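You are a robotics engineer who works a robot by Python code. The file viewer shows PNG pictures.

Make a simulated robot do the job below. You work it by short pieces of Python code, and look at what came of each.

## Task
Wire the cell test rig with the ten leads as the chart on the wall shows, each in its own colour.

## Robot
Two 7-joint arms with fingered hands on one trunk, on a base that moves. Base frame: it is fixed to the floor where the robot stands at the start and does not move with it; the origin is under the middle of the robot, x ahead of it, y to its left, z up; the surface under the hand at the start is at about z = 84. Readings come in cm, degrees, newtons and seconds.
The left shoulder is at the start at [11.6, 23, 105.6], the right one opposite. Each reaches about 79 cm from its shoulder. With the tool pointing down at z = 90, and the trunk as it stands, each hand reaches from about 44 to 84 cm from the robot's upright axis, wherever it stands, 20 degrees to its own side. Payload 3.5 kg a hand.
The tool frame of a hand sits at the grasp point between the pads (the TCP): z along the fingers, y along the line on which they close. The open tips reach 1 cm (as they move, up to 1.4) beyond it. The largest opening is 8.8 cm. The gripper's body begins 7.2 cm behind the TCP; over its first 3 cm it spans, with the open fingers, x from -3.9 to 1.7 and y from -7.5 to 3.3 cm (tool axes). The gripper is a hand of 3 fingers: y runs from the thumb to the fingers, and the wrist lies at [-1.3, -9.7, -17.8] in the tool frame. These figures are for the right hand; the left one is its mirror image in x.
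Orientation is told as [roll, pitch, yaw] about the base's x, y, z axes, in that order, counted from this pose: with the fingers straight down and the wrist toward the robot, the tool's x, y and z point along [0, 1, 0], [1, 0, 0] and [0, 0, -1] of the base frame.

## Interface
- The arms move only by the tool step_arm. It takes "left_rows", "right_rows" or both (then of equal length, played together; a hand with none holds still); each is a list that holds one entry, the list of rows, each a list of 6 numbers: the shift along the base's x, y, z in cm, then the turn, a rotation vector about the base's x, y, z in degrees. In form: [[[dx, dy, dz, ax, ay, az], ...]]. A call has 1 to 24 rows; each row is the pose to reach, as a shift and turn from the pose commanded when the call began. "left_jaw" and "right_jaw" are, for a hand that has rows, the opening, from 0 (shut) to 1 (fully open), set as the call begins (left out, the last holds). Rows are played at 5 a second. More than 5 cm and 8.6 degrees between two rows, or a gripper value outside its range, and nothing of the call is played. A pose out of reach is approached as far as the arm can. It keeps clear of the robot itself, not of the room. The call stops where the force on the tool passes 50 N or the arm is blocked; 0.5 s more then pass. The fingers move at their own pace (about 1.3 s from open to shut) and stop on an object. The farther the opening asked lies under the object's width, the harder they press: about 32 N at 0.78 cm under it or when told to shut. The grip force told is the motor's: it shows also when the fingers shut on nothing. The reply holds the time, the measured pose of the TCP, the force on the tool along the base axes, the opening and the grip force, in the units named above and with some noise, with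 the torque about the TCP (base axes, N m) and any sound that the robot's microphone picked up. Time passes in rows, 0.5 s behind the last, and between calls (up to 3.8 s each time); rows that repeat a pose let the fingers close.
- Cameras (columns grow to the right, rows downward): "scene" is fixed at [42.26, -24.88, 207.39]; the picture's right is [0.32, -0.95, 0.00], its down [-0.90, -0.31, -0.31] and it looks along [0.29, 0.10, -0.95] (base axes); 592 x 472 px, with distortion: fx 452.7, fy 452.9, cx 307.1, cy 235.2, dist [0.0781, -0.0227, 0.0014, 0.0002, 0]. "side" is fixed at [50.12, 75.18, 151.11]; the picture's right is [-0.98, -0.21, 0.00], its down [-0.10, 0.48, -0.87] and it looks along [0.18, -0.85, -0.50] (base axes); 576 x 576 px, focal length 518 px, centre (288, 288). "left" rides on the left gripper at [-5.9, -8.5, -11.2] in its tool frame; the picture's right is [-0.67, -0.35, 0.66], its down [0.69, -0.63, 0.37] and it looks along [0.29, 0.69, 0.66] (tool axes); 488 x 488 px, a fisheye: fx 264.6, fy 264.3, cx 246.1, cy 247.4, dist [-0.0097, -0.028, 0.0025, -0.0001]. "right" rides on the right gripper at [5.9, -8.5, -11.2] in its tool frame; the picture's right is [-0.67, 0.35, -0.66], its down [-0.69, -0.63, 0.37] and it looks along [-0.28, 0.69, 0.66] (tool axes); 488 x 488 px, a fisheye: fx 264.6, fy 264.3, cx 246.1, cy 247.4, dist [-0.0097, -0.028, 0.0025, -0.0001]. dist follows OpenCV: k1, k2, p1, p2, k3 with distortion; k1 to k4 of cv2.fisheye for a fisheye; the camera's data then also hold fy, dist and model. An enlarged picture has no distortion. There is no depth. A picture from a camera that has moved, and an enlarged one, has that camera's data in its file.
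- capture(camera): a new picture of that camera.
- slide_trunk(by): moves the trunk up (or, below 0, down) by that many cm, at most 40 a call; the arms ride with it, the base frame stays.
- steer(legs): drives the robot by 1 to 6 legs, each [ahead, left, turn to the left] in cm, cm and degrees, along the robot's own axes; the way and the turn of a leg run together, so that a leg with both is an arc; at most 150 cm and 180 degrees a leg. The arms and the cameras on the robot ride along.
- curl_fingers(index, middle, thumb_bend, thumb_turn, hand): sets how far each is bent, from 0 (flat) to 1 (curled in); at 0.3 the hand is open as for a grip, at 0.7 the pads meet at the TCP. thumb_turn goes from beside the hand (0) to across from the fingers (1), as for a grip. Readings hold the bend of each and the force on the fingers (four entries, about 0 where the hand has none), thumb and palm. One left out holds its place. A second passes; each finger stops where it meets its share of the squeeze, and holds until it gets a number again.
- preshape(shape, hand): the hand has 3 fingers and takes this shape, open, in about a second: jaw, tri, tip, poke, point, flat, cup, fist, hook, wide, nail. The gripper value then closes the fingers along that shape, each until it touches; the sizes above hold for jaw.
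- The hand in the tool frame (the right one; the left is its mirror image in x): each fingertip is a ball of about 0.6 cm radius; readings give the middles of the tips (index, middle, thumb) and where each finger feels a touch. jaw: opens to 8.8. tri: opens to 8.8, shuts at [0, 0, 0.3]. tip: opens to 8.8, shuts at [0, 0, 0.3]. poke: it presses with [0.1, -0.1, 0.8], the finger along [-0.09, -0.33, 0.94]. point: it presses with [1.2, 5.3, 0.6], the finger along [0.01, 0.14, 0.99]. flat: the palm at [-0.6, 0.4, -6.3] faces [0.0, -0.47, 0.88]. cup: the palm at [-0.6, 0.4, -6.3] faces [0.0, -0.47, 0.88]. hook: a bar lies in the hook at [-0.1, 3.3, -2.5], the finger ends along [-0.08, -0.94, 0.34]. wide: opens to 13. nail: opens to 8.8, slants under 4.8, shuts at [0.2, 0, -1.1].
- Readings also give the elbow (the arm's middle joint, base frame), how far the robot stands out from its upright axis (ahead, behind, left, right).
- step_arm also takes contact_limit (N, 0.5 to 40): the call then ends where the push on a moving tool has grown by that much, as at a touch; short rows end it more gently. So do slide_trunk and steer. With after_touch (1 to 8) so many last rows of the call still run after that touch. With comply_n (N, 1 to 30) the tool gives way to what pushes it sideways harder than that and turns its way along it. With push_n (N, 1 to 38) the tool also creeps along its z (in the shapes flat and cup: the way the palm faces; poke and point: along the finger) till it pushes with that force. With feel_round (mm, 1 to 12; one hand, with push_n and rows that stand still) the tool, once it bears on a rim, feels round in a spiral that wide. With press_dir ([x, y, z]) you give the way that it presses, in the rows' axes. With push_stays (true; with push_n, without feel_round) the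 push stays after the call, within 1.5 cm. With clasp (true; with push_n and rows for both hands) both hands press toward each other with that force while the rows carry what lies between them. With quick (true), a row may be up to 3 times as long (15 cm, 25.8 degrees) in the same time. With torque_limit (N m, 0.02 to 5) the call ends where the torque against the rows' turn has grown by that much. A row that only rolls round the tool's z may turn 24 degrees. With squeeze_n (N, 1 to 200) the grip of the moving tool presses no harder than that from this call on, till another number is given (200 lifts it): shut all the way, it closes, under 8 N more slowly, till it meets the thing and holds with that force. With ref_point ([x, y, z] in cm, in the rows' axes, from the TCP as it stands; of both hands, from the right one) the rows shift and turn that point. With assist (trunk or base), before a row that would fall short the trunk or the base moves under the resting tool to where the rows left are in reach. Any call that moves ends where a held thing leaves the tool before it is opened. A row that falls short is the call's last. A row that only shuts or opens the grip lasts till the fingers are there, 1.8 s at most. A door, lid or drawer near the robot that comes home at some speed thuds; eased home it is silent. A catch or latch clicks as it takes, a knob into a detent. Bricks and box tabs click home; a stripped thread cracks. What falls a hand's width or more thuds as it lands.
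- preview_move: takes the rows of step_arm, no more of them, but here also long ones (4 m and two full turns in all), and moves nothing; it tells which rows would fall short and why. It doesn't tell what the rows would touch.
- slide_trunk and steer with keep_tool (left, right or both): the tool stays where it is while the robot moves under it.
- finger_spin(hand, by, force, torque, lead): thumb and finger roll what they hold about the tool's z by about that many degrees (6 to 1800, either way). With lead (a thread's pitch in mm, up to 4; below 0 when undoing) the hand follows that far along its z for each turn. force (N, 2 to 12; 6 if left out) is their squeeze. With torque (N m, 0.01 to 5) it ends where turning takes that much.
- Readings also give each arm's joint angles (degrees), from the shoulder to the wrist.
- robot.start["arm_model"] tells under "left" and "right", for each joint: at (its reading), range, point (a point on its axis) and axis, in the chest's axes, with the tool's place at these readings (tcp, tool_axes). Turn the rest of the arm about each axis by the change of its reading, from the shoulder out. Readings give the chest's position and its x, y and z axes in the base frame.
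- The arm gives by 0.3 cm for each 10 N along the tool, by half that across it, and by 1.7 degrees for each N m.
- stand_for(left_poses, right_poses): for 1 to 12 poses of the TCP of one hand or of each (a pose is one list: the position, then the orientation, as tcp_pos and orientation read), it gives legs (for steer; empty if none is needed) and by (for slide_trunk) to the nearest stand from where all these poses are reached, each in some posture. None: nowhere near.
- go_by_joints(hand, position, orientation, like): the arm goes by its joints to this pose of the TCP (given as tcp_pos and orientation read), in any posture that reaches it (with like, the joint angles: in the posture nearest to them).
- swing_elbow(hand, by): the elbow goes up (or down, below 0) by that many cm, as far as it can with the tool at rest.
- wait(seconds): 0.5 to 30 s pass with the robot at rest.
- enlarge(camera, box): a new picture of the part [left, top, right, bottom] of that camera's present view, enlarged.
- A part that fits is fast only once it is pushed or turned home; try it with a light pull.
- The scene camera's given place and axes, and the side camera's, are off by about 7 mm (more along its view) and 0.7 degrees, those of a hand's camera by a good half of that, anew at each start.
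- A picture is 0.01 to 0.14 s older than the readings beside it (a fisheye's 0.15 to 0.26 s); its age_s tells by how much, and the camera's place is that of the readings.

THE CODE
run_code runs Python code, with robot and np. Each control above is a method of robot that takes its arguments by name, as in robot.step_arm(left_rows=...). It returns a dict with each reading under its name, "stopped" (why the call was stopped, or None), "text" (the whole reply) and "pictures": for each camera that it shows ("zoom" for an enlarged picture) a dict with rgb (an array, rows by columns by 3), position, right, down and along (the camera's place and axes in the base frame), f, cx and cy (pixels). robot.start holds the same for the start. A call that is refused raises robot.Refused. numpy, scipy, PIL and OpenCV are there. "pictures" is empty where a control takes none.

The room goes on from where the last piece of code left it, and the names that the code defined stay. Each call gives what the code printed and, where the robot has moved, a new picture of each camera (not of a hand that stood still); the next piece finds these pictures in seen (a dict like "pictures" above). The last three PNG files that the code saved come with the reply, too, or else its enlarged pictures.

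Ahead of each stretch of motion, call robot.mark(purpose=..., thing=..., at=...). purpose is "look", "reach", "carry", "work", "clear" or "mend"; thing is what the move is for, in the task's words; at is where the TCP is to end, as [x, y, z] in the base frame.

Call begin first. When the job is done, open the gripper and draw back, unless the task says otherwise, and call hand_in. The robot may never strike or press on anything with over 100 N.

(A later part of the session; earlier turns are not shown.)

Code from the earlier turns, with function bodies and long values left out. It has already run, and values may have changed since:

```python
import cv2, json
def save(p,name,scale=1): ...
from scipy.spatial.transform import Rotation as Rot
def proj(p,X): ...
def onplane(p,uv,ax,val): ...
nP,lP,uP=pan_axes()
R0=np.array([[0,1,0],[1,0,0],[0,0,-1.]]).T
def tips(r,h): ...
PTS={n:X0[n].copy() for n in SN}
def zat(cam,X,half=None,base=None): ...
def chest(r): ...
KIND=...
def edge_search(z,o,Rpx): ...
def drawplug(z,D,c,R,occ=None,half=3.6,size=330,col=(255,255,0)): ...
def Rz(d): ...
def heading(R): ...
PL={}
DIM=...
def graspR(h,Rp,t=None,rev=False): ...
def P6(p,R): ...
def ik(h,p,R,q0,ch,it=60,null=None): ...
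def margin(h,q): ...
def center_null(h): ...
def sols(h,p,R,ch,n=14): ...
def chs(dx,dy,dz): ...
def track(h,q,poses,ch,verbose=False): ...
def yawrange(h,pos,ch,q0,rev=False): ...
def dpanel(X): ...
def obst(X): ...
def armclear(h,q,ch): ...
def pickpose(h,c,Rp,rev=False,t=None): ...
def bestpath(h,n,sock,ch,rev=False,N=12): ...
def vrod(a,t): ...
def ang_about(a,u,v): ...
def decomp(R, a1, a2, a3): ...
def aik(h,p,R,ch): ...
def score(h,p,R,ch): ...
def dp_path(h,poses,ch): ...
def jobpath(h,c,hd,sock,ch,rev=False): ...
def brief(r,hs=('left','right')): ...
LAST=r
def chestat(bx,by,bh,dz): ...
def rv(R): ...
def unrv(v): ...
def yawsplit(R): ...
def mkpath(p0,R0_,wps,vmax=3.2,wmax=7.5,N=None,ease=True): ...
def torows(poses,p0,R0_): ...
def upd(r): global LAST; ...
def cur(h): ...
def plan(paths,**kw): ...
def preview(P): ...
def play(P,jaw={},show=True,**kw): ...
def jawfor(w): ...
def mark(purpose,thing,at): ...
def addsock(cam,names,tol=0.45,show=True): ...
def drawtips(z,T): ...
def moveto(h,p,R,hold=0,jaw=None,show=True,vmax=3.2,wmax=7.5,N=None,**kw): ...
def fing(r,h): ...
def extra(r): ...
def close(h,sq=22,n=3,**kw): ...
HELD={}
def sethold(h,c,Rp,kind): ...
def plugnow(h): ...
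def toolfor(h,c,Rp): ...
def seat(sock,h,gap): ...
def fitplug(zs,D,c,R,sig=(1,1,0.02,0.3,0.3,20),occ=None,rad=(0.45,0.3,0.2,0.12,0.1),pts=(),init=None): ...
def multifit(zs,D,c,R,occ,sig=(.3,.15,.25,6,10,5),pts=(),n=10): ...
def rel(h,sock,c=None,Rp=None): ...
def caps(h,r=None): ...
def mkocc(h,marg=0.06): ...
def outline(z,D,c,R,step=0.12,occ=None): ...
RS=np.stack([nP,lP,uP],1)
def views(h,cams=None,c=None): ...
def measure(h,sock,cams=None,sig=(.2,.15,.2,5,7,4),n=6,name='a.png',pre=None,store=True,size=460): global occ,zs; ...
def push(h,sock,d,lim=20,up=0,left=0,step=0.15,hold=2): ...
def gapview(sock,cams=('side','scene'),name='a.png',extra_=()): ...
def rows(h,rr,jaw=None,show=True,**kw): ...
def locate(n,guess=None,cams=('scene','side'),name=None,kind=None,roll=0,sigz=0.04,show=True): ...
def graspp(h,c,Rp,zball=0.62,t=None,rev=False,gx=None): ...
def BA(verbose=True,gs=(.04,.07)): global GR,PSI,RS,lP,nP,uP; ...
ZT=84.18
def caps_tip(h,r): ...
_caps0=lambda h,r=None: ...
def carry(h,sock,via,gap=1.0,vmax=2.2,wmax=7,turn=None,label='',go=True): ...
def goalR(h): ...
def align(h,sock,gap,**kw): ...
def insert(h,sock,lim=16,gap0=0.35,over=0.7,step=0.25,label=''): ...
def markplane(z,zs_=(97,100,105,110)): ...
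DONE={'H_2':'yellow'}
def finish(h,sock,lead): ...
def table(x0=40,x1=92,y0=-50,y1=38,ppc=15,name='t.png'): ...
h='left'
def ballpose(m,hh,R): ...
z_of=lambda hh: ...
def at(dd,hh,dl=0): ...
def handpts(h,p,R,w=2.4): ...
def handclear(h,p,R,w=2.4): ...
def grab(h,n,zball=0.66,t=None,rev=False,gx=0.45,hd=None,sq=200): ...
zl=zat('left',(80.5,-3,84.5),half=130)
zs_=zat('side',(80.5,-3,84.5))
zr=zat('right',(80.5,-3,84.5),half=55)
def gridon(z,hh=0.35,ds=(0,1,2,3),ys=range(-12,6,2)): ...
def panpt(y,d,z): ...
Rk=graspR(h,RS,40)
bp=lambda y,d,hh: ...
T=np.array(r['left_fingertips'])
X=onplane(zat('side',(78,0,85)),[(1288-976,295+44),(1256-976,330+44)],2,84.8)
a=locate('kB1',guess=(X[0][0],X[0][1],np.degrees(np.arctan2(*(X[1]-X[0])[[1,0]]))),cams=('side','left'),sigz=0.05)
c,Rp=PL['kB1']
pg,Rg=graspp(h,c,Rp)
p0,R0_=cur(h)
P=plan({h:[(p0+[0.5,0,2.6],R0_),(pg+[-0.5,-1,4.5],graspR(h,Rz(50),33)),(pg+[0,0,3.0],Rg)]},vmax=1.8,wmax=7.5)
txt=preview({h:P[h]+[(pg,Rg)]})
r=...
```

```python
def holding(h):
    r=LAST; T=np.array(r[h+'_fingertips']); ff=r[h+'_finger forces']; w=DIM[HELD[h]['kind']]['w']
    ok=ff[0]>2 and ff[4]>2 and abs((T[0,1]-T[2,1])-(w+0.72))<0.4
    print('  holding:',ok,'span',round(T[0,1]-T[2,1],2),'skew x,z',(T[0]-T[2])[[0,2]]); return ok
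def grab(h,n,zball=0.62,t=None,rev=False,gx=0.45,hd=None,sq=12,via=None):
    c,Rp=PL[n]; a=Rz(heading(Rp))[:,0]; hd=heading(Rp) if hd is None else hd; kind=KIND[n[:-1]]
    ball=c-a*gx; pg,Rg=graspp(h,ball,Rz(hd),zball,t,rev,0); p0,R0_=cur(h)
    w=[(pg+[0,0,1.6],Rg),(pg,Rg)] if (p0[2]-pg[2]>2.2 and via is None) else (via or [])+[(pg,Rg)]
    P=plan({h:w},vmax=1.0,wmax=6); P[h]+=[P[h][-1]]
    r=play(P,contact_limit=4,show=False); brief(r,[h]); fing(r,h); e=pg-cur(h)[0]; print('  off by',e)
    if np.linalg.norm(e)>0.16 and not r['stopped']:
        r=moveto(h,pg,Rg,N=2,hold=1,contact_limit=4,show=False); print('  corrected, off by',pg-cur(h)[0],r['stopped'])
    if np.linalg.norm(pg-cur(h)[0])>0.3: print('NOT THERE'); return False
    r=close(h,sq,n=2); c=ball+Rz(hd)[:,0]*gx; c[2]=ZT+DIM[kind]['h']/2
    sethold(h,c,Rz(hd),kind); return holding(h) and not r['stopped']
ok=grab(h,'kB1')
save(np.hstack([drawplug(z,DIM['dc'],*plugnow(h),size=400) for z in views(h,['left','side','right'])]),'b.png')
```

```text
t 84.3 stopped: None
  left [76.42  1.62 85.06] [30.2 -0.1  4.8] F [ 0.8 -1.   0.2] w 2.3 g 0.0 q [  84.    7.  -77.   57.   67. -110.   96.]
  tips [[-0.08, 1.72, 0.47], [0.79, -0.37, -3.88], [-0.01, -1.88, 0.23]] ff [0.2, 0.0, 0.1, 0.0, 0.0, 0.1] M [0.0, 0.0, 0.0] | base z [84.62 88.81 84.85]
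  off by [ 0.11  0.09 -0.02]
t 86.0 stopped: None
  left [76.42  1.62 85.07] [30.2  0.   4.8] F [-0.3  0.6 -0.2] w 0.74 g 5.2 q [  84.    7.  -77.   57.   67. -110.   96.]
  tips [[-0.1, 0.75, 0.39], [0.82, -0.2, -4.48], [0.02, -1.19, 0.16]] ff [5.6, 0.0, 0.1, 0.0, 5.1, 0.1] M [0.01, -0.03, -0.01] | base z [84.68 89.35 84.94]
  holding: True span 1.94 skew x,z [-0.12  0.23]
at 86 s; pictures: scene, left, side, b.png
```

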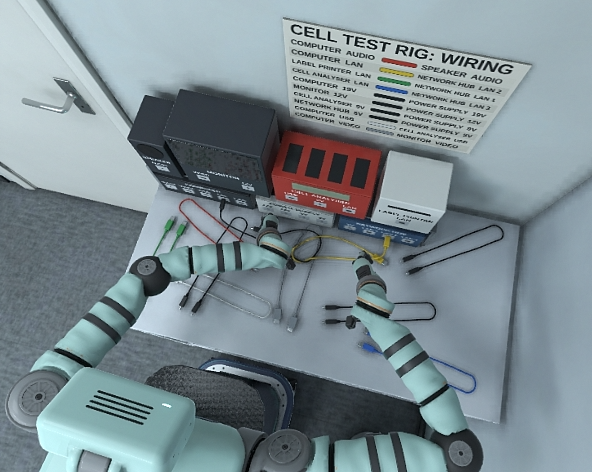

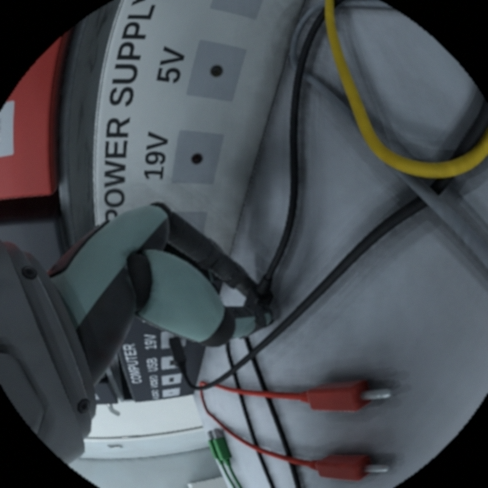

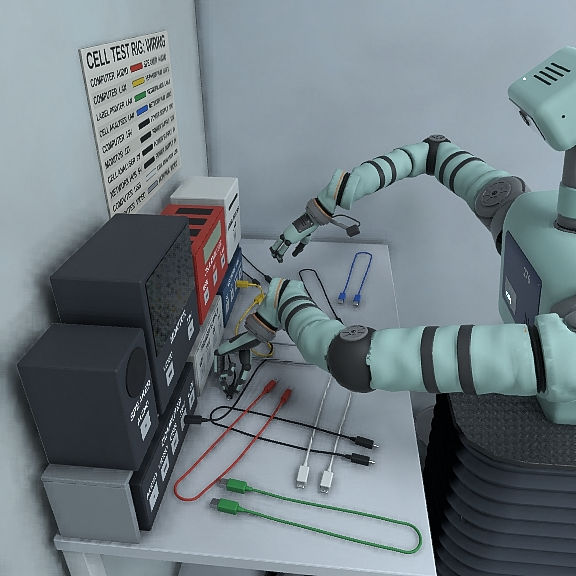

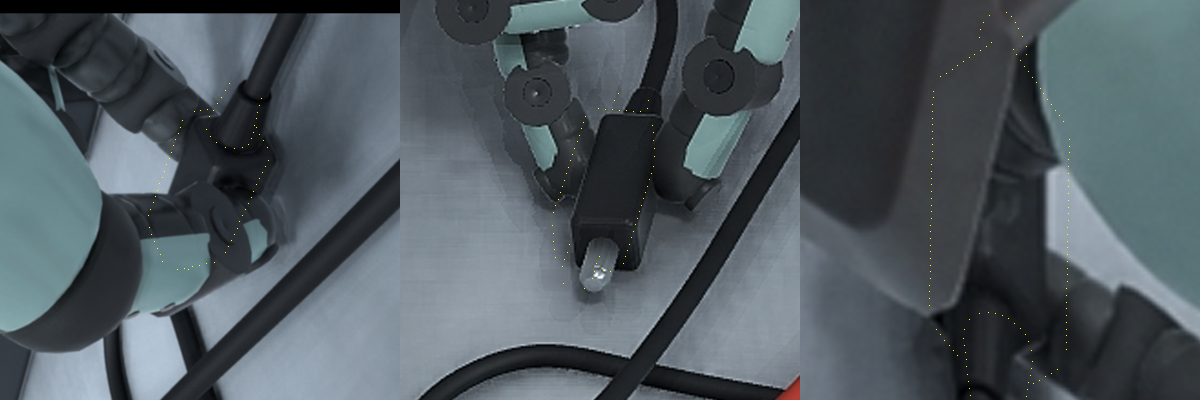

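```python
def recentre(h):
    T=np.array(LAST[h+'_fingertips']); HELD[h]['c'][1]+=(T[0,1]+T[2,1])/2-(HELD[h]['c'][1]-HELD[h]['R'][1,0]*0.45)
def carry(h,sock,via,gap=0.8,vmax=2.2,wmax=7,turn=None,label='',go=True,sq=24):
    Rg=RS if HELD[h]['R']@np.array([0,0,1.])@np.array([0,0,-1.])>0 else RS@np.diag([1,-1,-1.])
    pp,Rpp=toolfor(h,seat(sock,h,gap),Rg); p0,R0_=cur(h)
    y0,t0_=yawsplit(R0_); y1,t1=yawsplit(Rpp); dy=(y1-y0+180)%360-180
    if turn is not None and np.sign(dy)!=turn: dy+=360*turn
    wps=[]; fp=0
    for p,f in via:
        wps.append((np.array(p,float),Rz(y0+dy*f)@unrv(t0_+(t1-t0_)*f)@R0,dy*(f-fp))); fp=f
    wps.append((pp,Rpp,dy*(1-fp)))
    P=plan({h:wps},vmax=vmax,wmax=wmax); P[h]+=[P[h][-1]]*2; txt=preview(P); print(len(P[h]),txt.split('\n')[0],'hand clear',min(handclear(h,p,R,1.0).min() for p,R in P[h]))
    if not go or not txt.startswith('every row'): print(txt); return False
    mark('carry',label,toolfor(h,seat(sock,h,-DIM[HELD[h]['kind']]['L']),Rg)[0])
    r=play(P,jaw={h:0.0},squeeze_n=sq); fing(r,h); extra(r); return holding(h) and not r['stopped']
recentre(h); p0=cur(h)[0]
if carry(h,'P_19',[(p0+[0,-0.3,2.6],0.03),((76.6,-2.5,89.2),0.6)],label='black lead to POWER SUPPLY 19V'):
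    measure(h,'P_19',cams=['left','side','scene','right'],size=380,sig=(.3,.2,.2,8,8,8),n=8);
```

```text
18 every row is in reach hand clear 1.6
t 89.7 stopped: None
  left [78.7  -4.51 88.48] [ 30.1  -0.4 -84.1] F [ 0.  -0.1  0.3] w 0.58 g 10.6 q [ 87.  27. -82.  73.  85. -36. -21.]
  tips [[-0.1, 0.75, 0.39], [0.86, -0.19, -4.9], [-0.1, -1.2, 0.24]] ff [9.7, 0.1, 0.0, 0.0, 9.7, 0.0] M [-0.01, -0.01, 0.0] | base z [88.1  93.15 88.21]
  holding: True span 1.95 skew x,z [0.   0.15]
   fits [(np.float64(0.64), [-0.2, 0.1, -0.07, 10.42, -1.22, 2.57]), (np.float64(0.63), [-0.2, 0.1, -0.07, 9.87, -1.25, 2.65]), (np.float64(0.62), [-0.2, 0.1, -0.08, 7.6, -1.19, 2.55])]
  tip to P_19 (in,left,up) [-0.82  0.16 -0.  ] plug roll/pitch(down+)/yaw [10.   -1.33  2.82]
at 90 s; pictures: scene, left, side, a.png
```

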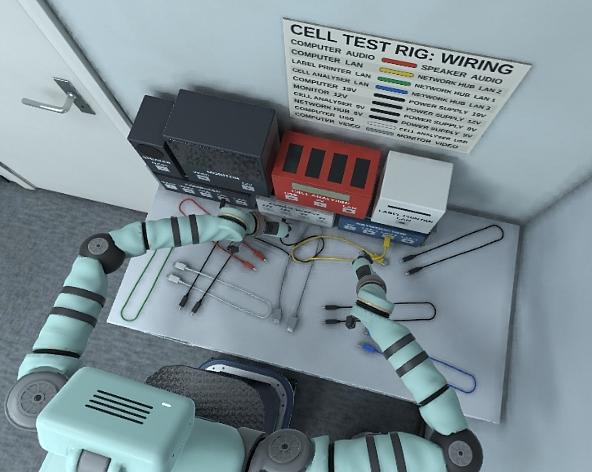

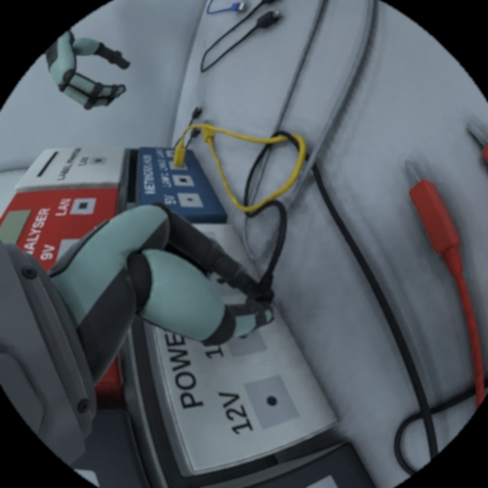

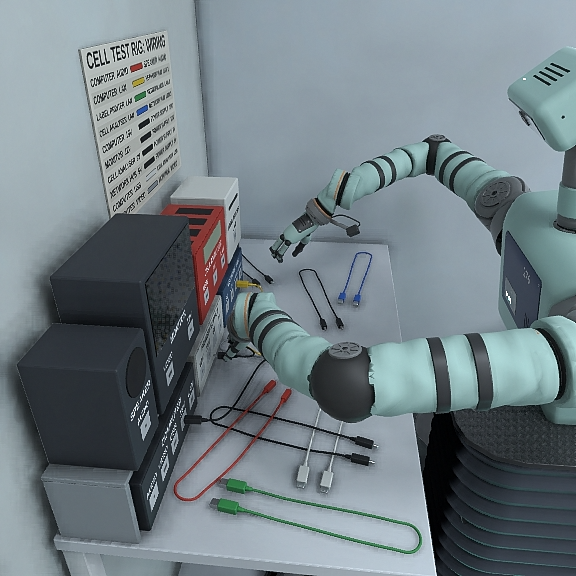

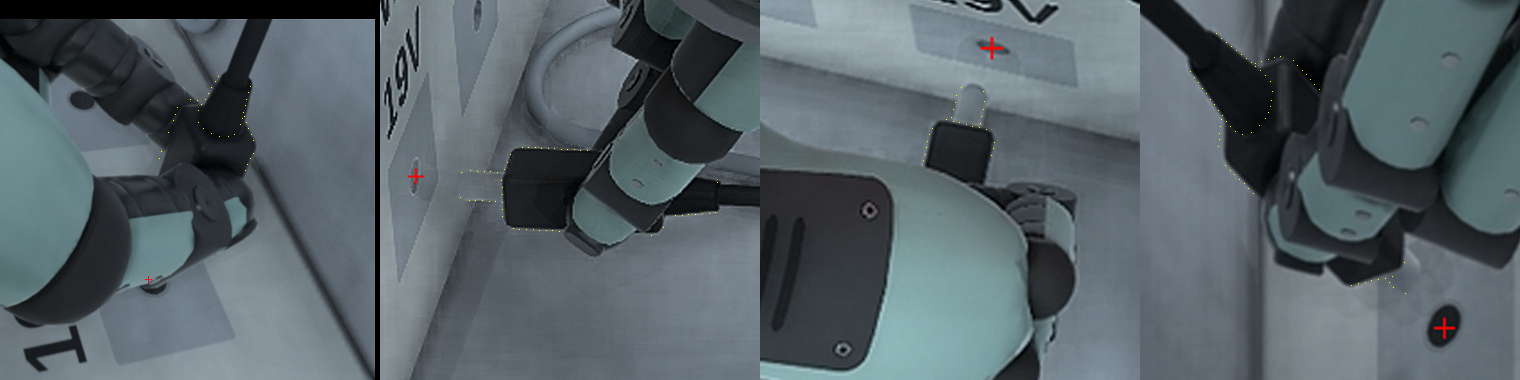

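```python
def plugin(h,sock,label,gap0=0.3,over=0.85,lim1=5):
    L=DIM[HELD[h]['kind']]['L']; Rg=goalR(h)
    mark('work',label,toolfor(h,seat(sock,h,-L),Rg)[0])
    p1,R1=toolfor(h,seat(sock,h,gap0),Rg); ps=mkpath(*cur(h),[(p1,R1)],vmax=0.5,wmax=3,ease=False); ps+=[ps[-1]]
    d1=gap0+max(0.42,L-0.55); n=int(np.ceil(d1/0.25)); ps+=[(p1+nP*d1*(i+1)/n,R1) for i in range(n)]
    r=play({h:ps},contact_limit=lim1,show=False); F=np.array(r[h+'_wrist_force'])@RS; e=rel(h,sock); print('  entry F',F,r['stopped'])
    if (r['stopped'] and e[0]<0.35) or F[0]<-3.5: print('  NOT ENTERED'); fing(r,h); return False
    d2=L+over-e[0]; n=int(np.ceil(d2/0.2))
    r=rows(h,[nP*d2*(i+1)/n for i in range(n)]+[nP*d2]*2,contact_limit=26); fing(r,h); rel(h,sock)
    return 'snap' in r['text']
ok=plugin(h,'P_19','black lead into POWER SUPPLY 19V'); print(ok)
a=gapview('P_19',('right','side','scene'))
if ok: finish(h,'P_19','black')
save(a,'a.png')
```

```text
tip to P_19 (in,left,up) [ 0.28  0.03 -0.01] plug roll/pitch(down+)/yaw [10.56 -0.05 -0.39]
  entry F [-2.84 -0.22 -0.7 ] None
t 93.6 stopped: None
  left [80.66 -4.5  88.59] [ 28.4   0.  -87.3] F [-17.2  -3.    1.9] w 0.53 g 24.1 q [ 86.  23. -76.  60. 102. -41. -42.]
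  F in panel axes [-17.41  -1.27   1.9 ]
  tips [[-0.13, 0.87, 0.36], [0.86, -0.19, -4.9], [-0.78, -0.86, 0.13]] ff [23.3, 0.0, 0.0, 0.0, 24.4, 0.0] M [0.0, 0.08, -0.06] | base z [88.21 93.31 88.1 ]
  tip to P_19 (in,left,up) [ 1.14 -0.18  0.03] plug roll/pitch(down+)/yaw [10.48  0.35 -0.39]
False
at 94 s; pictures: scene, left, side, a.png
```

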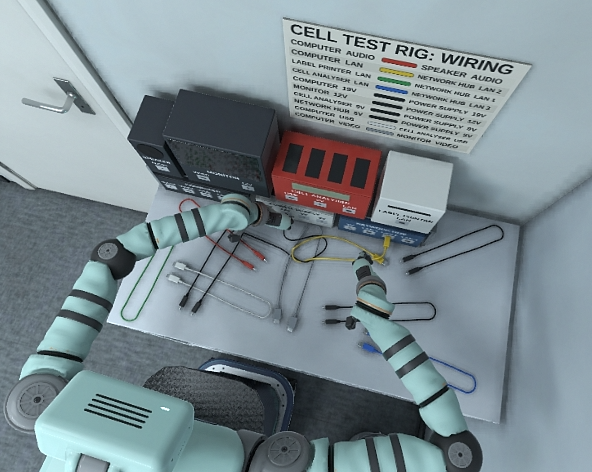

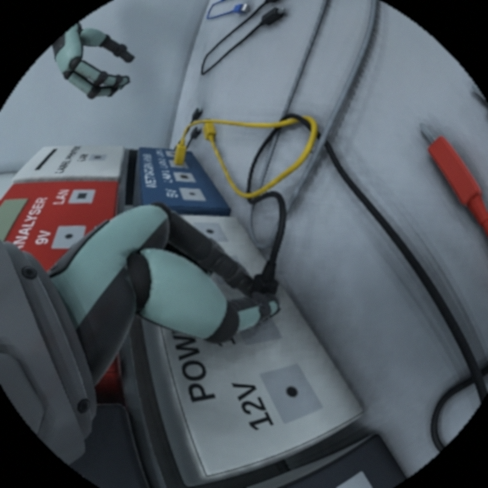

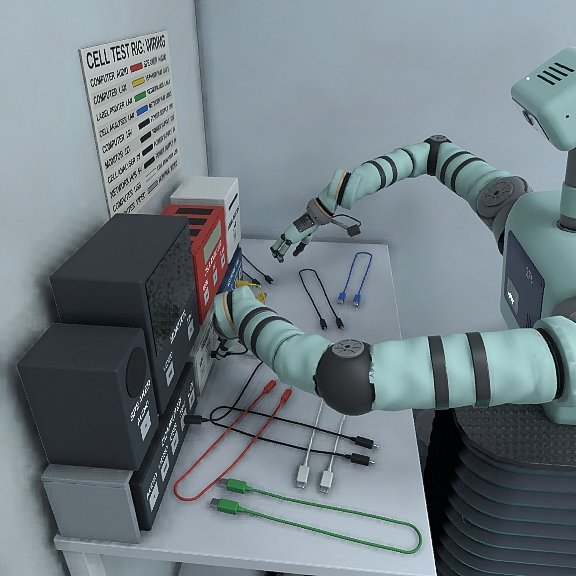

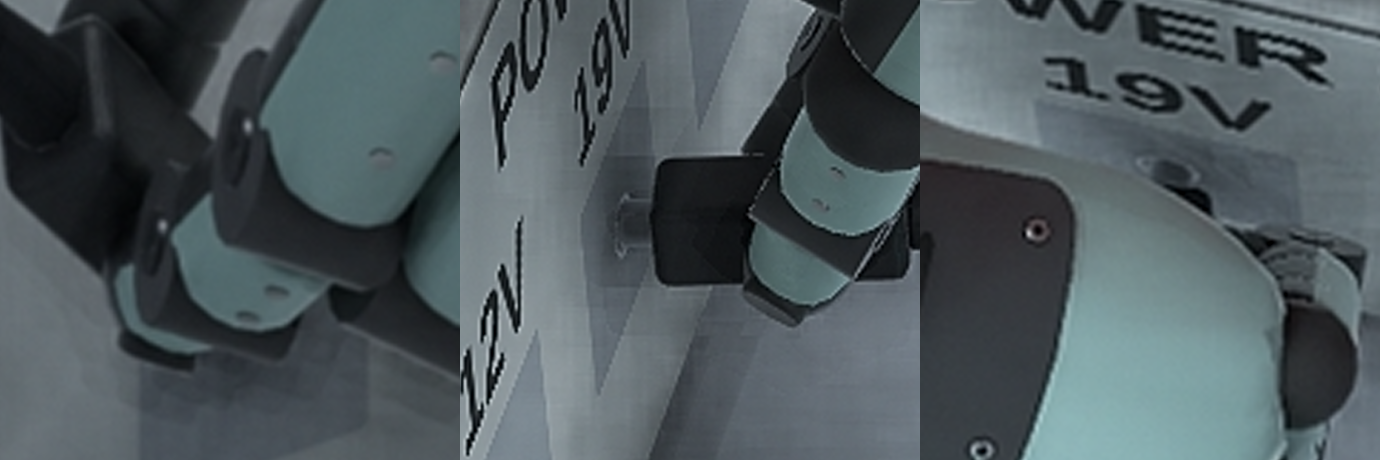

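```python
v=nP*0.5+lP*0.12+uP*0.03
r=rows(h,[v*(i+1)/4 for i in range(4)]+[v]*2,contact_limit=14); fing(r,h); rel(h,'P_19')
save(gapview('P_19',('right','side','scene')),'a.png')
```

```text
t 95.2 stopped: None
  left [81.06 -4.29 88.75] [ 28.2  -0.1 -87.5] F [-20.4  -4.2   1.4] w 0.53 g 24.2 q [ 86.  22. -76.  58. 103. -42. -44.]
  F in panel axes [-20.72  -2.14   1.4 ]
  tips [[-0.13, 0.87, 0.36], [0.86, -0.19, -4.9], [-1.0, -0.94, 0.1]] ff [23.8, 0.1, 0.0, 0.0, 24.8, 0.0] M [0.02, 0.1, -0.11] | base z [88.37 93.47 88.19]
  tip to P_19 (in,left,up) [ 1.56 -0.02  0.18] plug roll/pitch(down+)/yaw [10.39  0.56 -0.59]
at 95 s; pictures: scene, left, side, a.png
```

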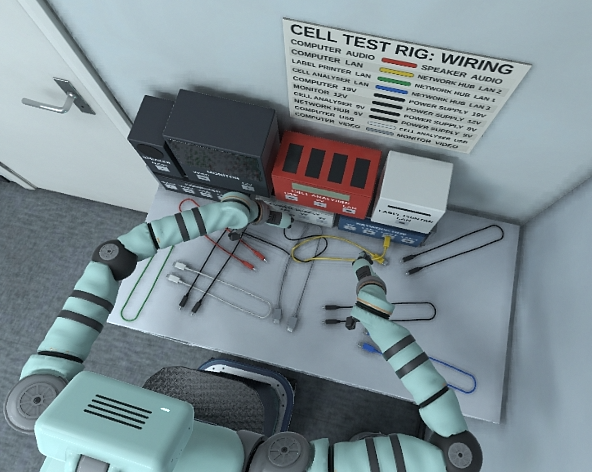

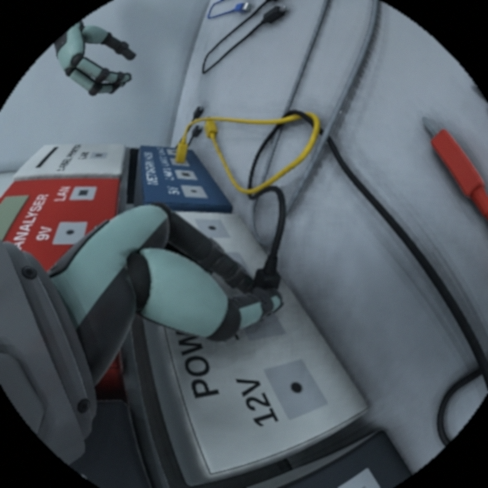

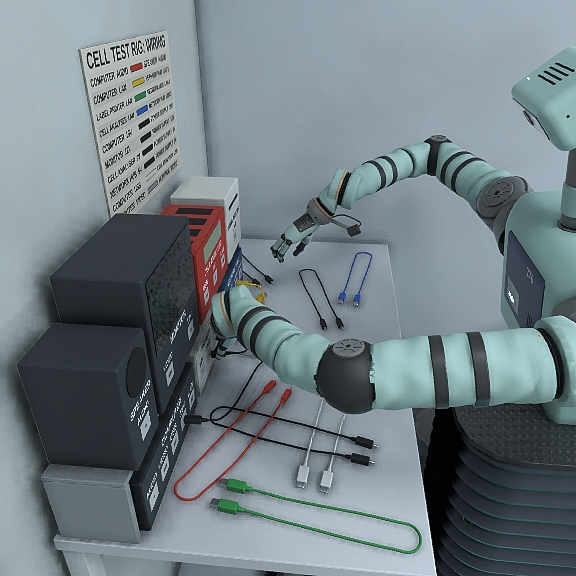

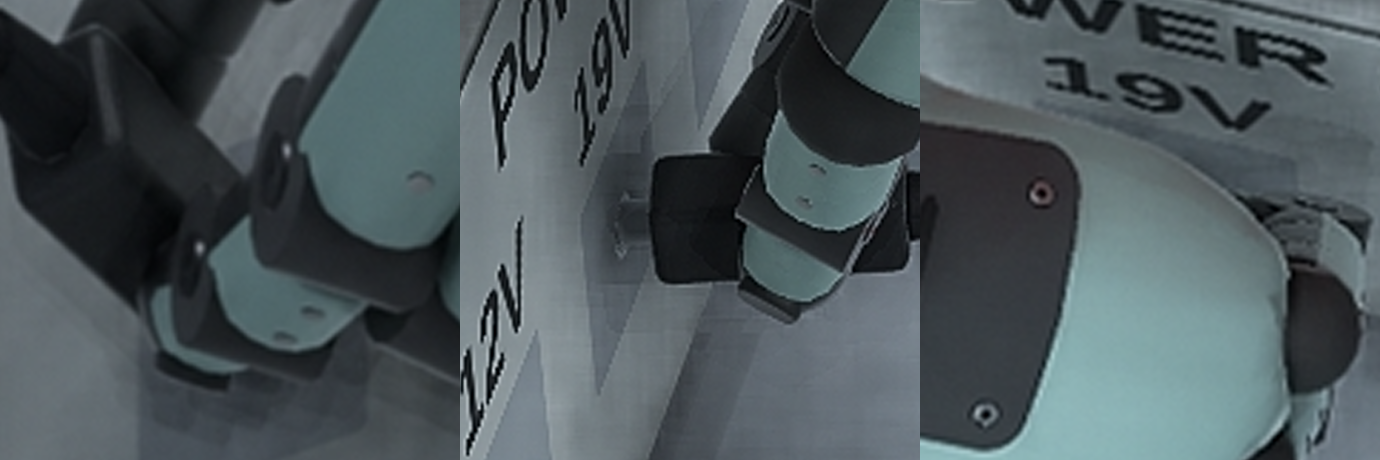

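```python
def fitseated(h,sock,gap,cams,size=380,kind=None,sig=(.2,.1,.1,8,5,7)):
    kind=kind or HELD[h]['kind']; D=dict(DIM[kind]); D['L']=max(gap,0.22); c=PTS[sock]-nP*(1.5+gap); Rp=goalR(h) if h else RS
    zs=[zat(k,c,half=55 if k==h else None) for k in cams]; occ=mkocc(h) if h else None
    c,Rp,x,q=multifit(zs,D,c,Rp,occ,sig=sig,n=8)
    print('  front face (in,left,up)',(c+Rp[:,0]*1.5-PTS[sock])@RS,'roll/pitch/yaw',Rot.from_matrix(RS.T@Rp).as_euler('xyz',degrees=True))
    save(np.hstack([drawplug(z,D,c,Rp,size=size,occ=occ,half=3.0) for z in zs]),'a.png'); return c,Rp
fitseated(h,'P_19',0.42,['left','side','right'],size=500); print([l for l in LAST['text'].split('\n') if 'touch' in l]); print(dpanel(tips(LAST,h)))
```

```text
fits [(np.float64(0.42), [0.02, -0.06, 0.27, 1.71, 4.72, 5.87]), (np.float64(0.36), [0.17, -0.41, -0.06, 3.02, -2.52, 5.1]), (np.float64(0.33), [0.15, -0.39, -0.07, -0.82, -3.56, 4.24])]
  front face (in,left,up) [-0.42  0.07  0.17] roll/pitch/yaw [12.3   3.47  6.69]
['left_touch: [[-0.14, 0.5, 0.32], -, [-0.92, -0.55, 0.09]]']
[1.36 2.91 2.15]
at 95 s; pictures: a.png
```

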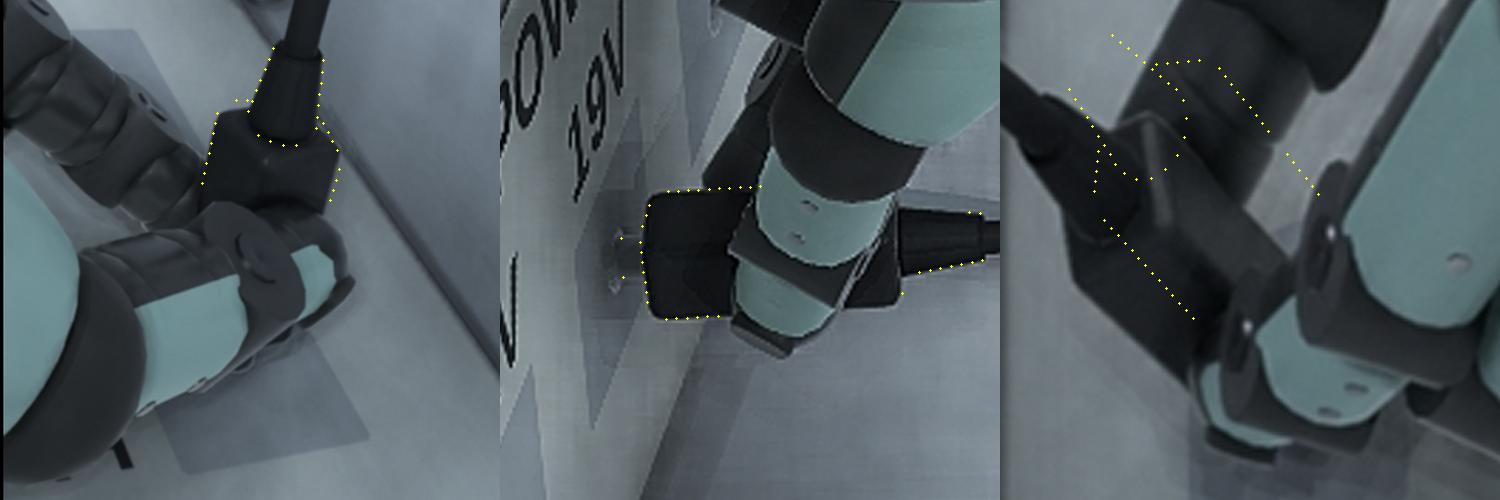

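```python
def holemoment(h,sock,r=None):
    r=r or LAST; F=np.array(r[h+'_wrist_force']); M=np.array(r[h+'_moment'])*100; d=PTS[sock]-np.array(r[h+'_tcp_pos'])
    return (M-np.cross(d,F))@RS
print(holemoment(h,'P_19'))
def swing(h,sock,yaw,tilt,fwd=0,n=6,hold=2,**kw):
    p0,_=cur(h); S=PTS[sock]; rr=[]
    for i in range(n):
        f=(i+1)/n; w=(uP*yaw-lP*tilt)*f; rr.append(np.r_[S+unrv(w)@(p0-S)-p0+nP*fwd*f,w])
    r=rows(h,rr+[rr[-1]]*hold,**kw); fing(r,h); print('  moment at hole',holemoment(h,sock)); return r
print(handclear(h,cur(h)[0],unrv(uP*-12-lP*4)@cur(h)[1],1.0))
r=swing(h,'P_19',-12,4,contact_limit=15)
save(gapview('P_19',('right','side','scene')),'a.png')
```

```text
[  3.82  -0.33 -14.15]
[0.8 1.8 3.2 5.2 3.5 1.4 0.1 0.7 1.6 3.5 1.4 1.4 8.5]
t 97.1 stopped: None
  left [81.28 -4.07 88.76] [ 32.5   0.5 -99.4] F [-11.2  -5.3   3.6] w 0.48 g 23.5 q [ 82.  21. -68.  55. 111. -48. -66.]
  > heard: snap
  F in panel axes [-11.67  -4.16   3.6 ]
  tips [[-0.06, 0.9, 0.41], [0.86, -0.19, -4.9], [-1.12, -0.65, 0.13]] ff [26.5, 0.0, 0.0, 0.1, 22.8, 0.1] M [0.01, 0.02, -0.09] | base z [88.37 93.36 88.05]
  moment at hole [ 3.29 -0.93 -5.44]
at 97 s; pictures: scene, left, side, a.png
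```

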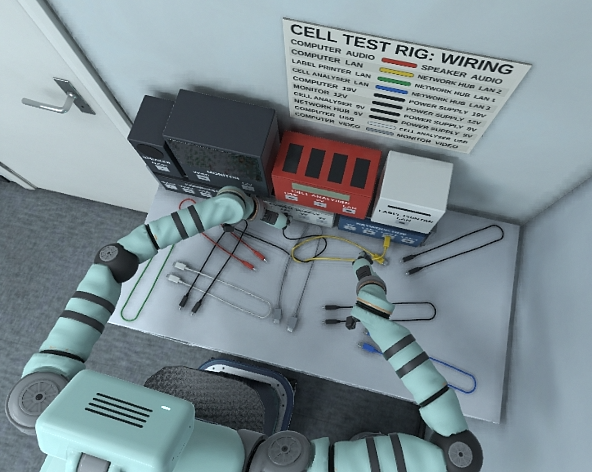

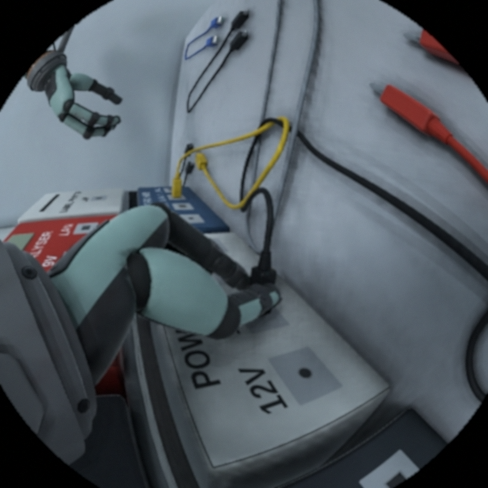

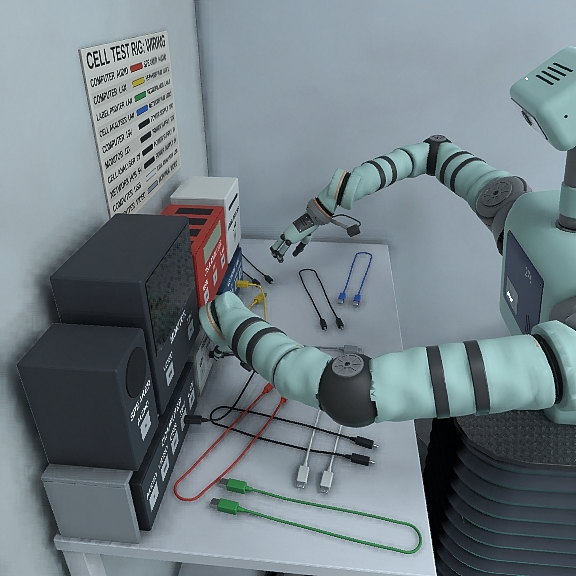

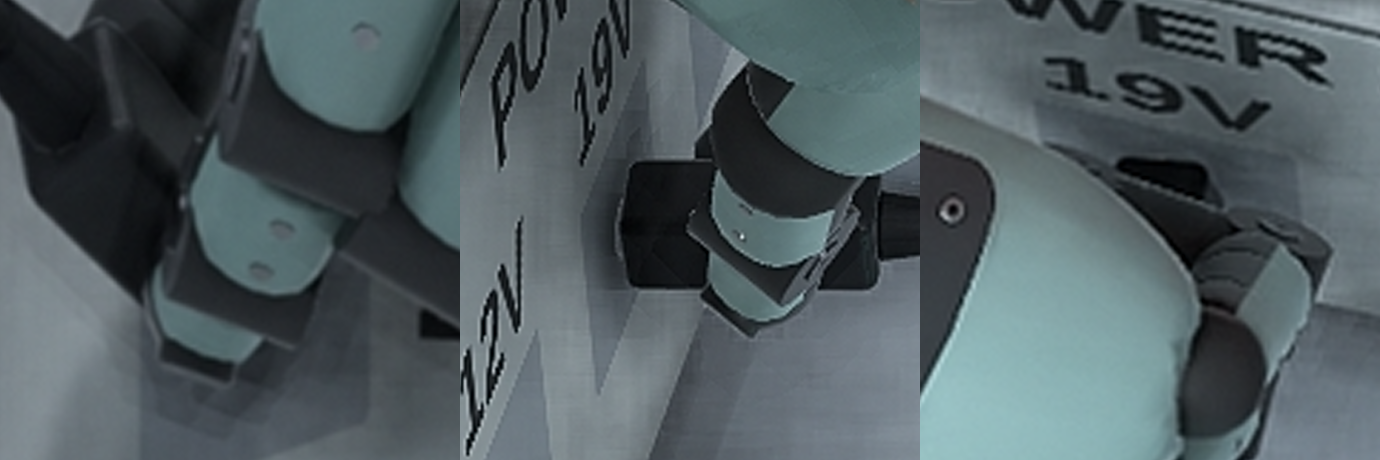

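```python
finish(h,'P_19','black')
p0,R0_=cur('left'); park=(np.array([62.,30,101]),graspR('left',Rz(45)))
mark('clear','black lead',park[0])
P=plan({'left':[(p0-R0_[:,2]*3-nP*1.5,R0_),(np.array([70.,8,98]),graspR('left',Rz(15))),park]},vmax=3.2); print(preview(P)); r=play(P)
mark('reach','yellow lead, second plug',[79.5,-31.3,85.1])
r=upd(robot.preshape(shape='tip',hand='right'))
h='right'
a=locate('yellow1',cams=('side','right'),sigz=0.1); save(a,'a.png')
table(x0=58,x1=88,y0=-42,y1=20,ppc=22);
```

```text
pull [ 3.16 -3.53  2.8 ] moved [-0.25  0.17 -0.26]
t 100.8 stopped: None
  left [80.98 -3.97 88.59] [ 32.5   0.4 -99.1] F [ 0.3  0.1 -0.7] w 2.42 g 0.0 q [ 81.  23. -68.  58. 109. -47. -64.]
every row is in reach
left fingertips at the last pose, as now bent (base frame): [[63.4, 29.0, 100.5], [60.8, 29.4, 104.9], [60.8, 31.5, 100.7]]
t 105.1 stopped: None
  left [ 61.91  30.2  100.6 ] [ 30.2  -0.3 -44.8] F [-0.2 -0.1 -0.1] w 2.42 g 0.1 q [ 79.  99. -72. 134.  73. -51.  25.]
yellow1 [ 79.34 -32.36  84.79] [  -0.51    0.41 -107.27] 0.61 d panel [5.88]
at 106 s; pictures: scene, right, left, side, a.png, t.png
```

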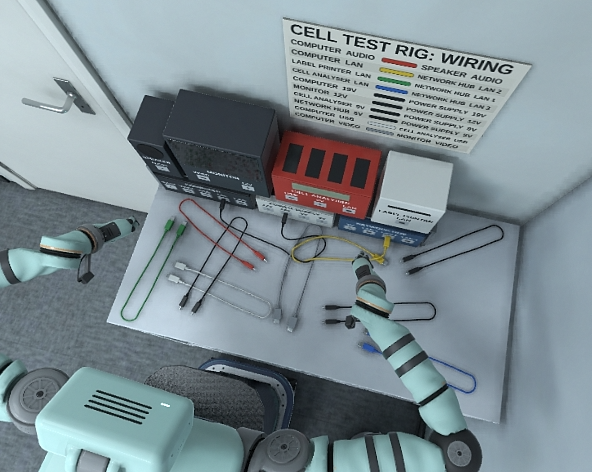

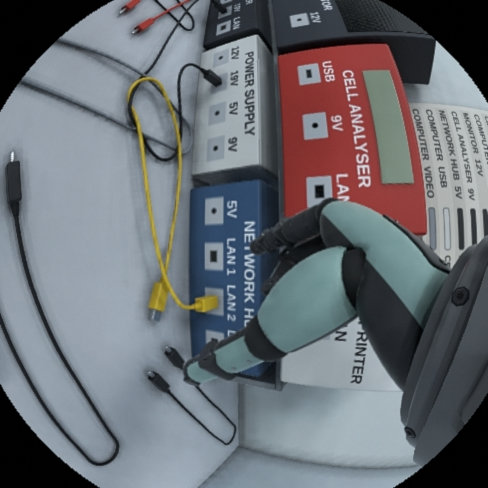

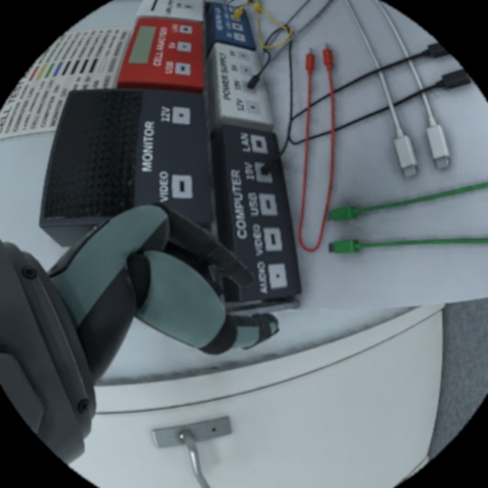

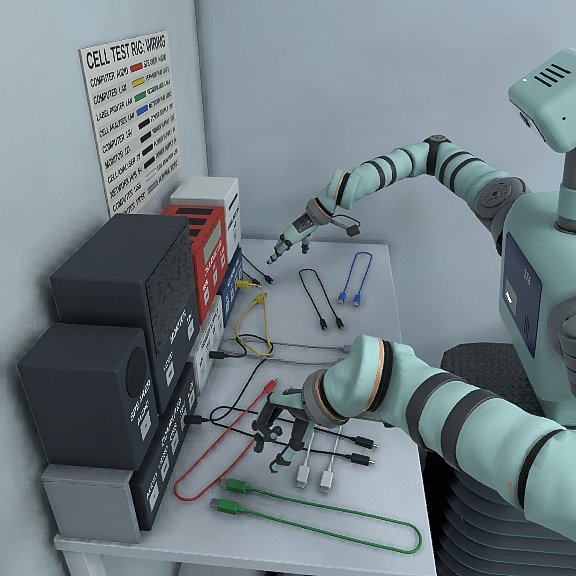

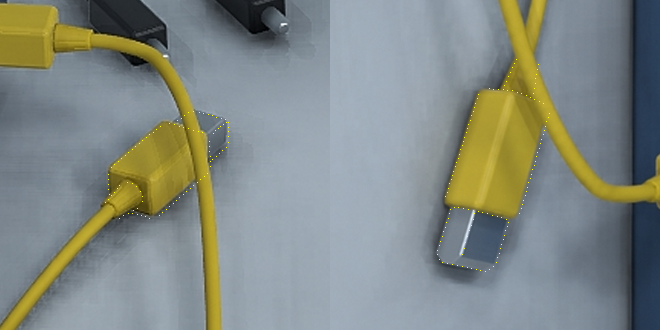

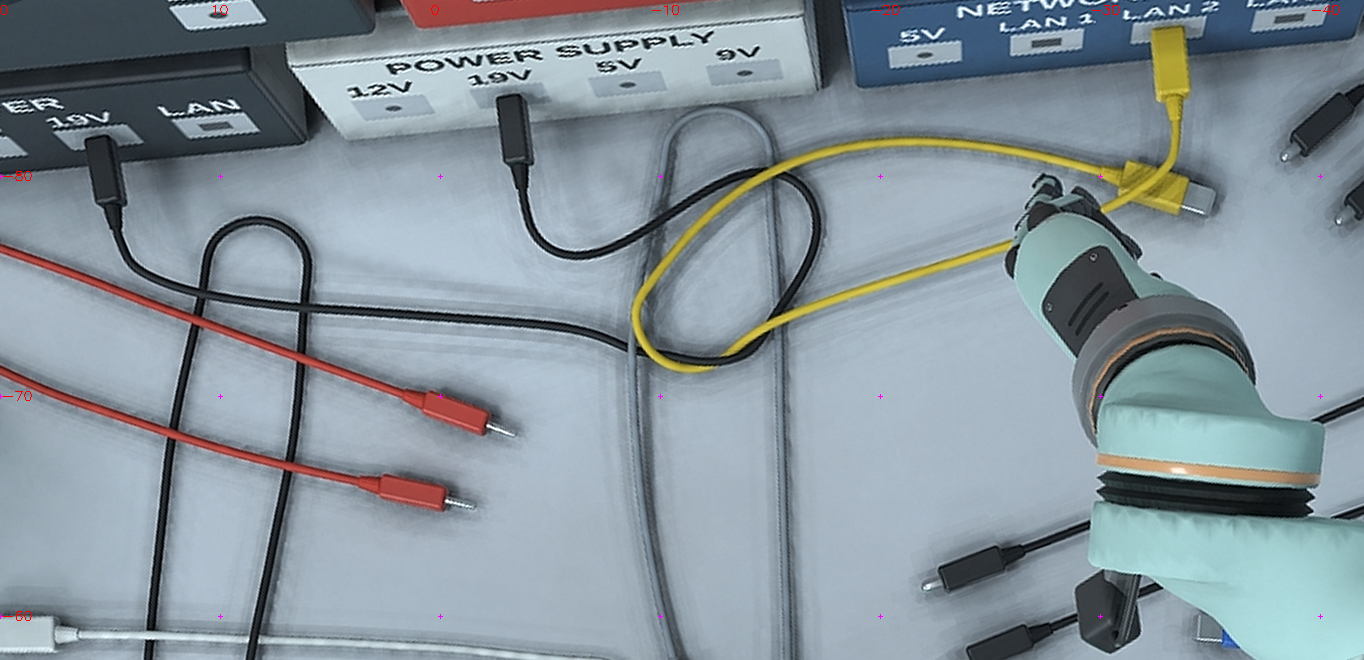

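```python
def plugclear(h,p,R,w=2.4,skip=()):
    X,r_=handpts(h,p,R,w); out=np.full(len(X),9.)
    for s,lead in DONE.items():
        if s in skip: continue
        k={'yellow':'lan','green':'lan','blue':'lan','white':'usb','grey':'vid','red':'aud','black':'dc'}[lead]; e=(X-PTS[s]+nP*1.5)@RS
        d=np.linalg.norm(np.maximum(np.abs(e)-[1.5,DIM[k]['w']/2,DIM[k]['h']/2],0),axis=1)
        d2=np.linalg.norm(np.maximum(np.abs(e+[2,0,0])-[.5,.3,.3],0),axis=1); out=np.minimum(out,np.minimum(d,d2)-r_)
    return out.round(1)
c,Rp=PL['yellow1']; ball=c-Rp[:,0]*0.75
for hd in (-107,-100,-95):
  for t in (38,44):
    pg,Rg=graspp(h,ball,Rz(hd),t=t,gx=0); p1=pg.copy(); p1[:2]+=np.array([80.0,-26.5])-ball[:2]
    print(hd,t,'plug',plugclear(h,pg,Rg,2.6)[:6],'panel',handclear(h,pg,Rg,2.6).min(),handclear(h,p1,Rg,2.6)[[2,3,4,5,9,12]],'cam z',(handpts(h,pg,Rg)[0][-1,2]-ZT).round(1),{k:v[:3] for k,v in dp_path(h,[(p1,Rg),(pg,Rg)],chest(LAST)).items()})
```

```text
-107 38 plug [ 2.2  1.2  1.2  4.1  3.3 -0.5] panel 0.4 [-0.3 -0.4  0.1  0.8 -0.5  5.8] cam z 6.7 {'A': (55, 104, 100), 'B': (20, 136, 136)}
-107 44 plug [ 2.2  1.3  1.4  4.4  3.6 -0.2] panel 0.2 [-0.4 -0.6 -0.2  0.7 -0.8  5.6] cam z 5.3 {'A': (52, 108, 108), 'B': (19, 136, 140)}
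-100 38 plug [ 2.2  1.4  1.6  4.5  3.6 -0.1] panel 0.8 [-0.1  0.1  0.4  0.7 -0.   7.7] cam z 6.7 {'A': (57, 104, 100), 'B': (19, -4, -4)}
-100 44 plug [2.2 1.5 1.9 4.9 4.  0.2] panel 0.7 [-0.2 -0.   0.2  0.6 -0.2  7.5] cam z 5.3 {'A': (54, 104, 100), 'B': (18, -4, -4)}
-95 38 plug [2.2 1.5 2.  4.8 3.9 0.2] panel 0.9 [-0.   0.5  0.6  0.7  0.4  8.9] cam z 6.7 {'A': (57, 96, 96), 'B': (21, 0, 0)}
-95 44 plug [2.2 1.7 2.2 5.2 4.2 0.5] panel 0.9 [-0.   0.4  0.5  0.7  0.2  8.8] cam z 5.3 {'A': (56, 104, 100), 'B': (21, 0, 0)}
at 106 s; pictures: none, as the robot has not moved
```

```python
pg,Rg=graspp(h,ball,Rz(-99),t=42,gx=0); dxy=lambda x,y,dz: pg+np.r_[np.array([x,y])-ball[:2],dz]
p1=dxy(80.0,-27.0,1.15)
P=plan({h:[(dxy(77.5,-26.5,7.5),graspR(h,Rz(-92),40)),(dxy(79.9,-26.8,3.6),Rg),(p1,Rg)]},vmax=1.8); P[h]+=[P[h][-1]]
print(len(P[h]),[handclear(h,p,R,max(1.2,8.8-1.3*(i+1))).min() for i,(p,R) in enumerate(P[h])],preview(P))
mark('reach','yellow lead, second plug',pg)
r=play(P,jaw={h:jawfor(1.3)}); fing(r,h)
save(np.hstack([zat('right',(79,-30,85),half=85)['rgb'],zat('side',(79,-29,86))['rgb'][44:532]]),'a.png')
```

```text
14 [np.float64(8.5), np.float64(8.1), np.float64(7.6), np.float64(7.0), np.float64(6.4), np.float64(5.4), np.float64(4.2), np.float64(3.0), np.float64(1.6), np.float64(0.5), np.float64(0.0), np.float64(-0.0), np.float64(-0.0), np.float64(-0.0)] every row is in reach
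right fingertips at the last pose, as now bent (base frame): [[85.0, -27.6, 85.9], [80.0, -24.9, 89.4], [75.3, -26.2, 86.0]]
t 109.8 stopped: None
  right [ 80.01 -26.99  86.19] [-42.2   0.   -8.7] F [-1.1  0.5 -0.2] w 1.38 g 0.1 q [  68.   43.  -66.   81.   63. -121.   92.]
  tips [[-0.01, 1.19, 0.39], [-0.75, -0.25, -3.88], [-0.03, -1.31, 0.14]] ff [0.0, 0.0, 0.0, 0.0, 0.1, 0.1] M [0.04, -0.02, 0.01] | base z [85.91 89.57 86.11]
at 110 s; pictures: scene, right, side, a.png
```

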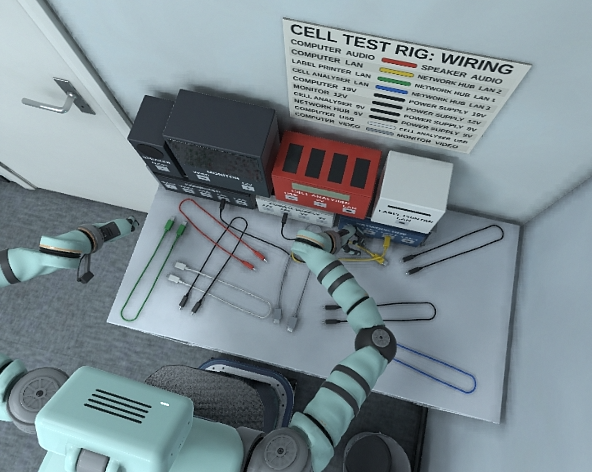

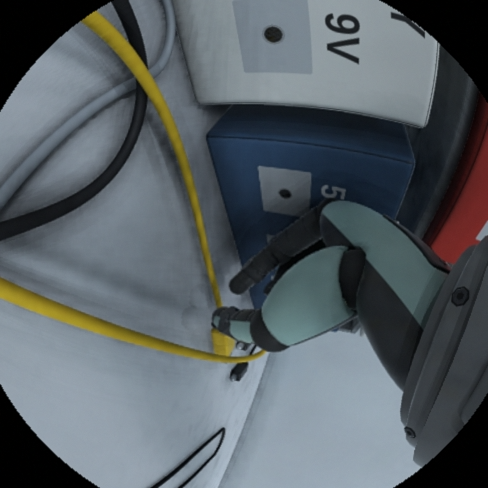

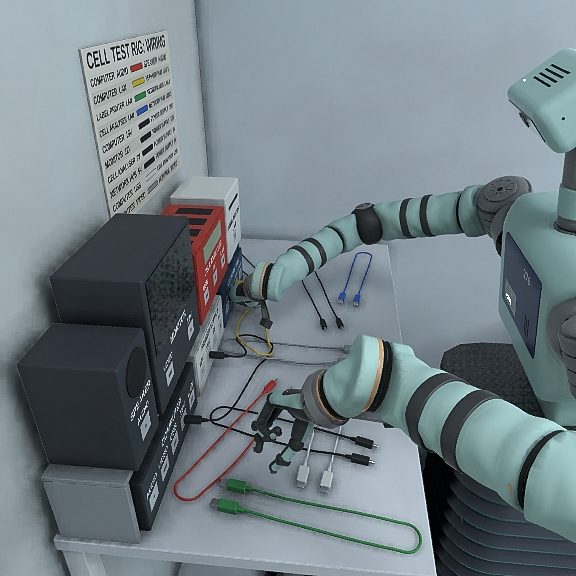

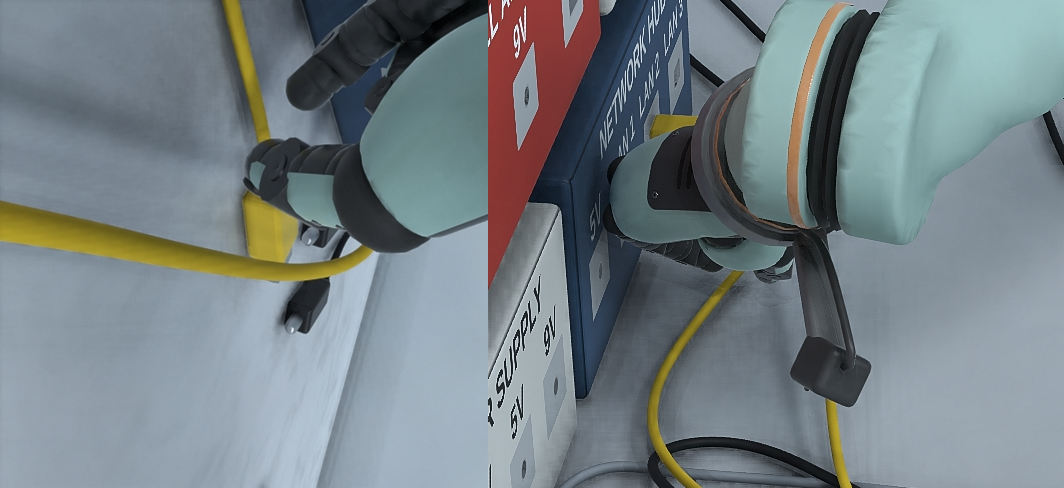

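```python
P=plan({h:[(dxy(79.8,-28.6,0.55),Rg),(dxy(79.6,-30.3,0.1),Rg),(pg,Rg)]},vmax=0.6); P[h]+=[P[h][-1]]
r=play(P,jaw={h:jawfor(2.7)},contact_limit=5); fing(r,h); extra(r); print(pg-cur(h)[0])
save(np.hstack([drawplug(zat('right',c,half=70),DIM['lan'],c,Rp,size=480,half=4.5),drawplug(zat('side',c),DIM['lan'],c,Rp,size=480,half=6),drawplug(zat('scene',c),DIM['lan'],c,Rp,size=480,half=6)]),'a.png')
```

```text
t 112.6 stopped: None
  right [ 79.67 -31.08  85.04] [-42.   -0.4  -9.3] F [-0.4 -0.1  0.9] w 2.58 g 0.0 q [  66.   49.  -68.   83.   60. -115.   90.]
  tips [[-0.03, 1.9, 0.27], [-0.75, -0.25, -3.88], [0.01, -2.0, 0.29]] ff [0.0, 0.1, 0.0, 0.0, 0.5, 0.1] M [-0.04, 0.02, -0.03] | base z [84.87 88.42 84.8 ]
[-0.08 -0.37 -0.03]
at 113 s; pictures: scene, right, side, a.png
```

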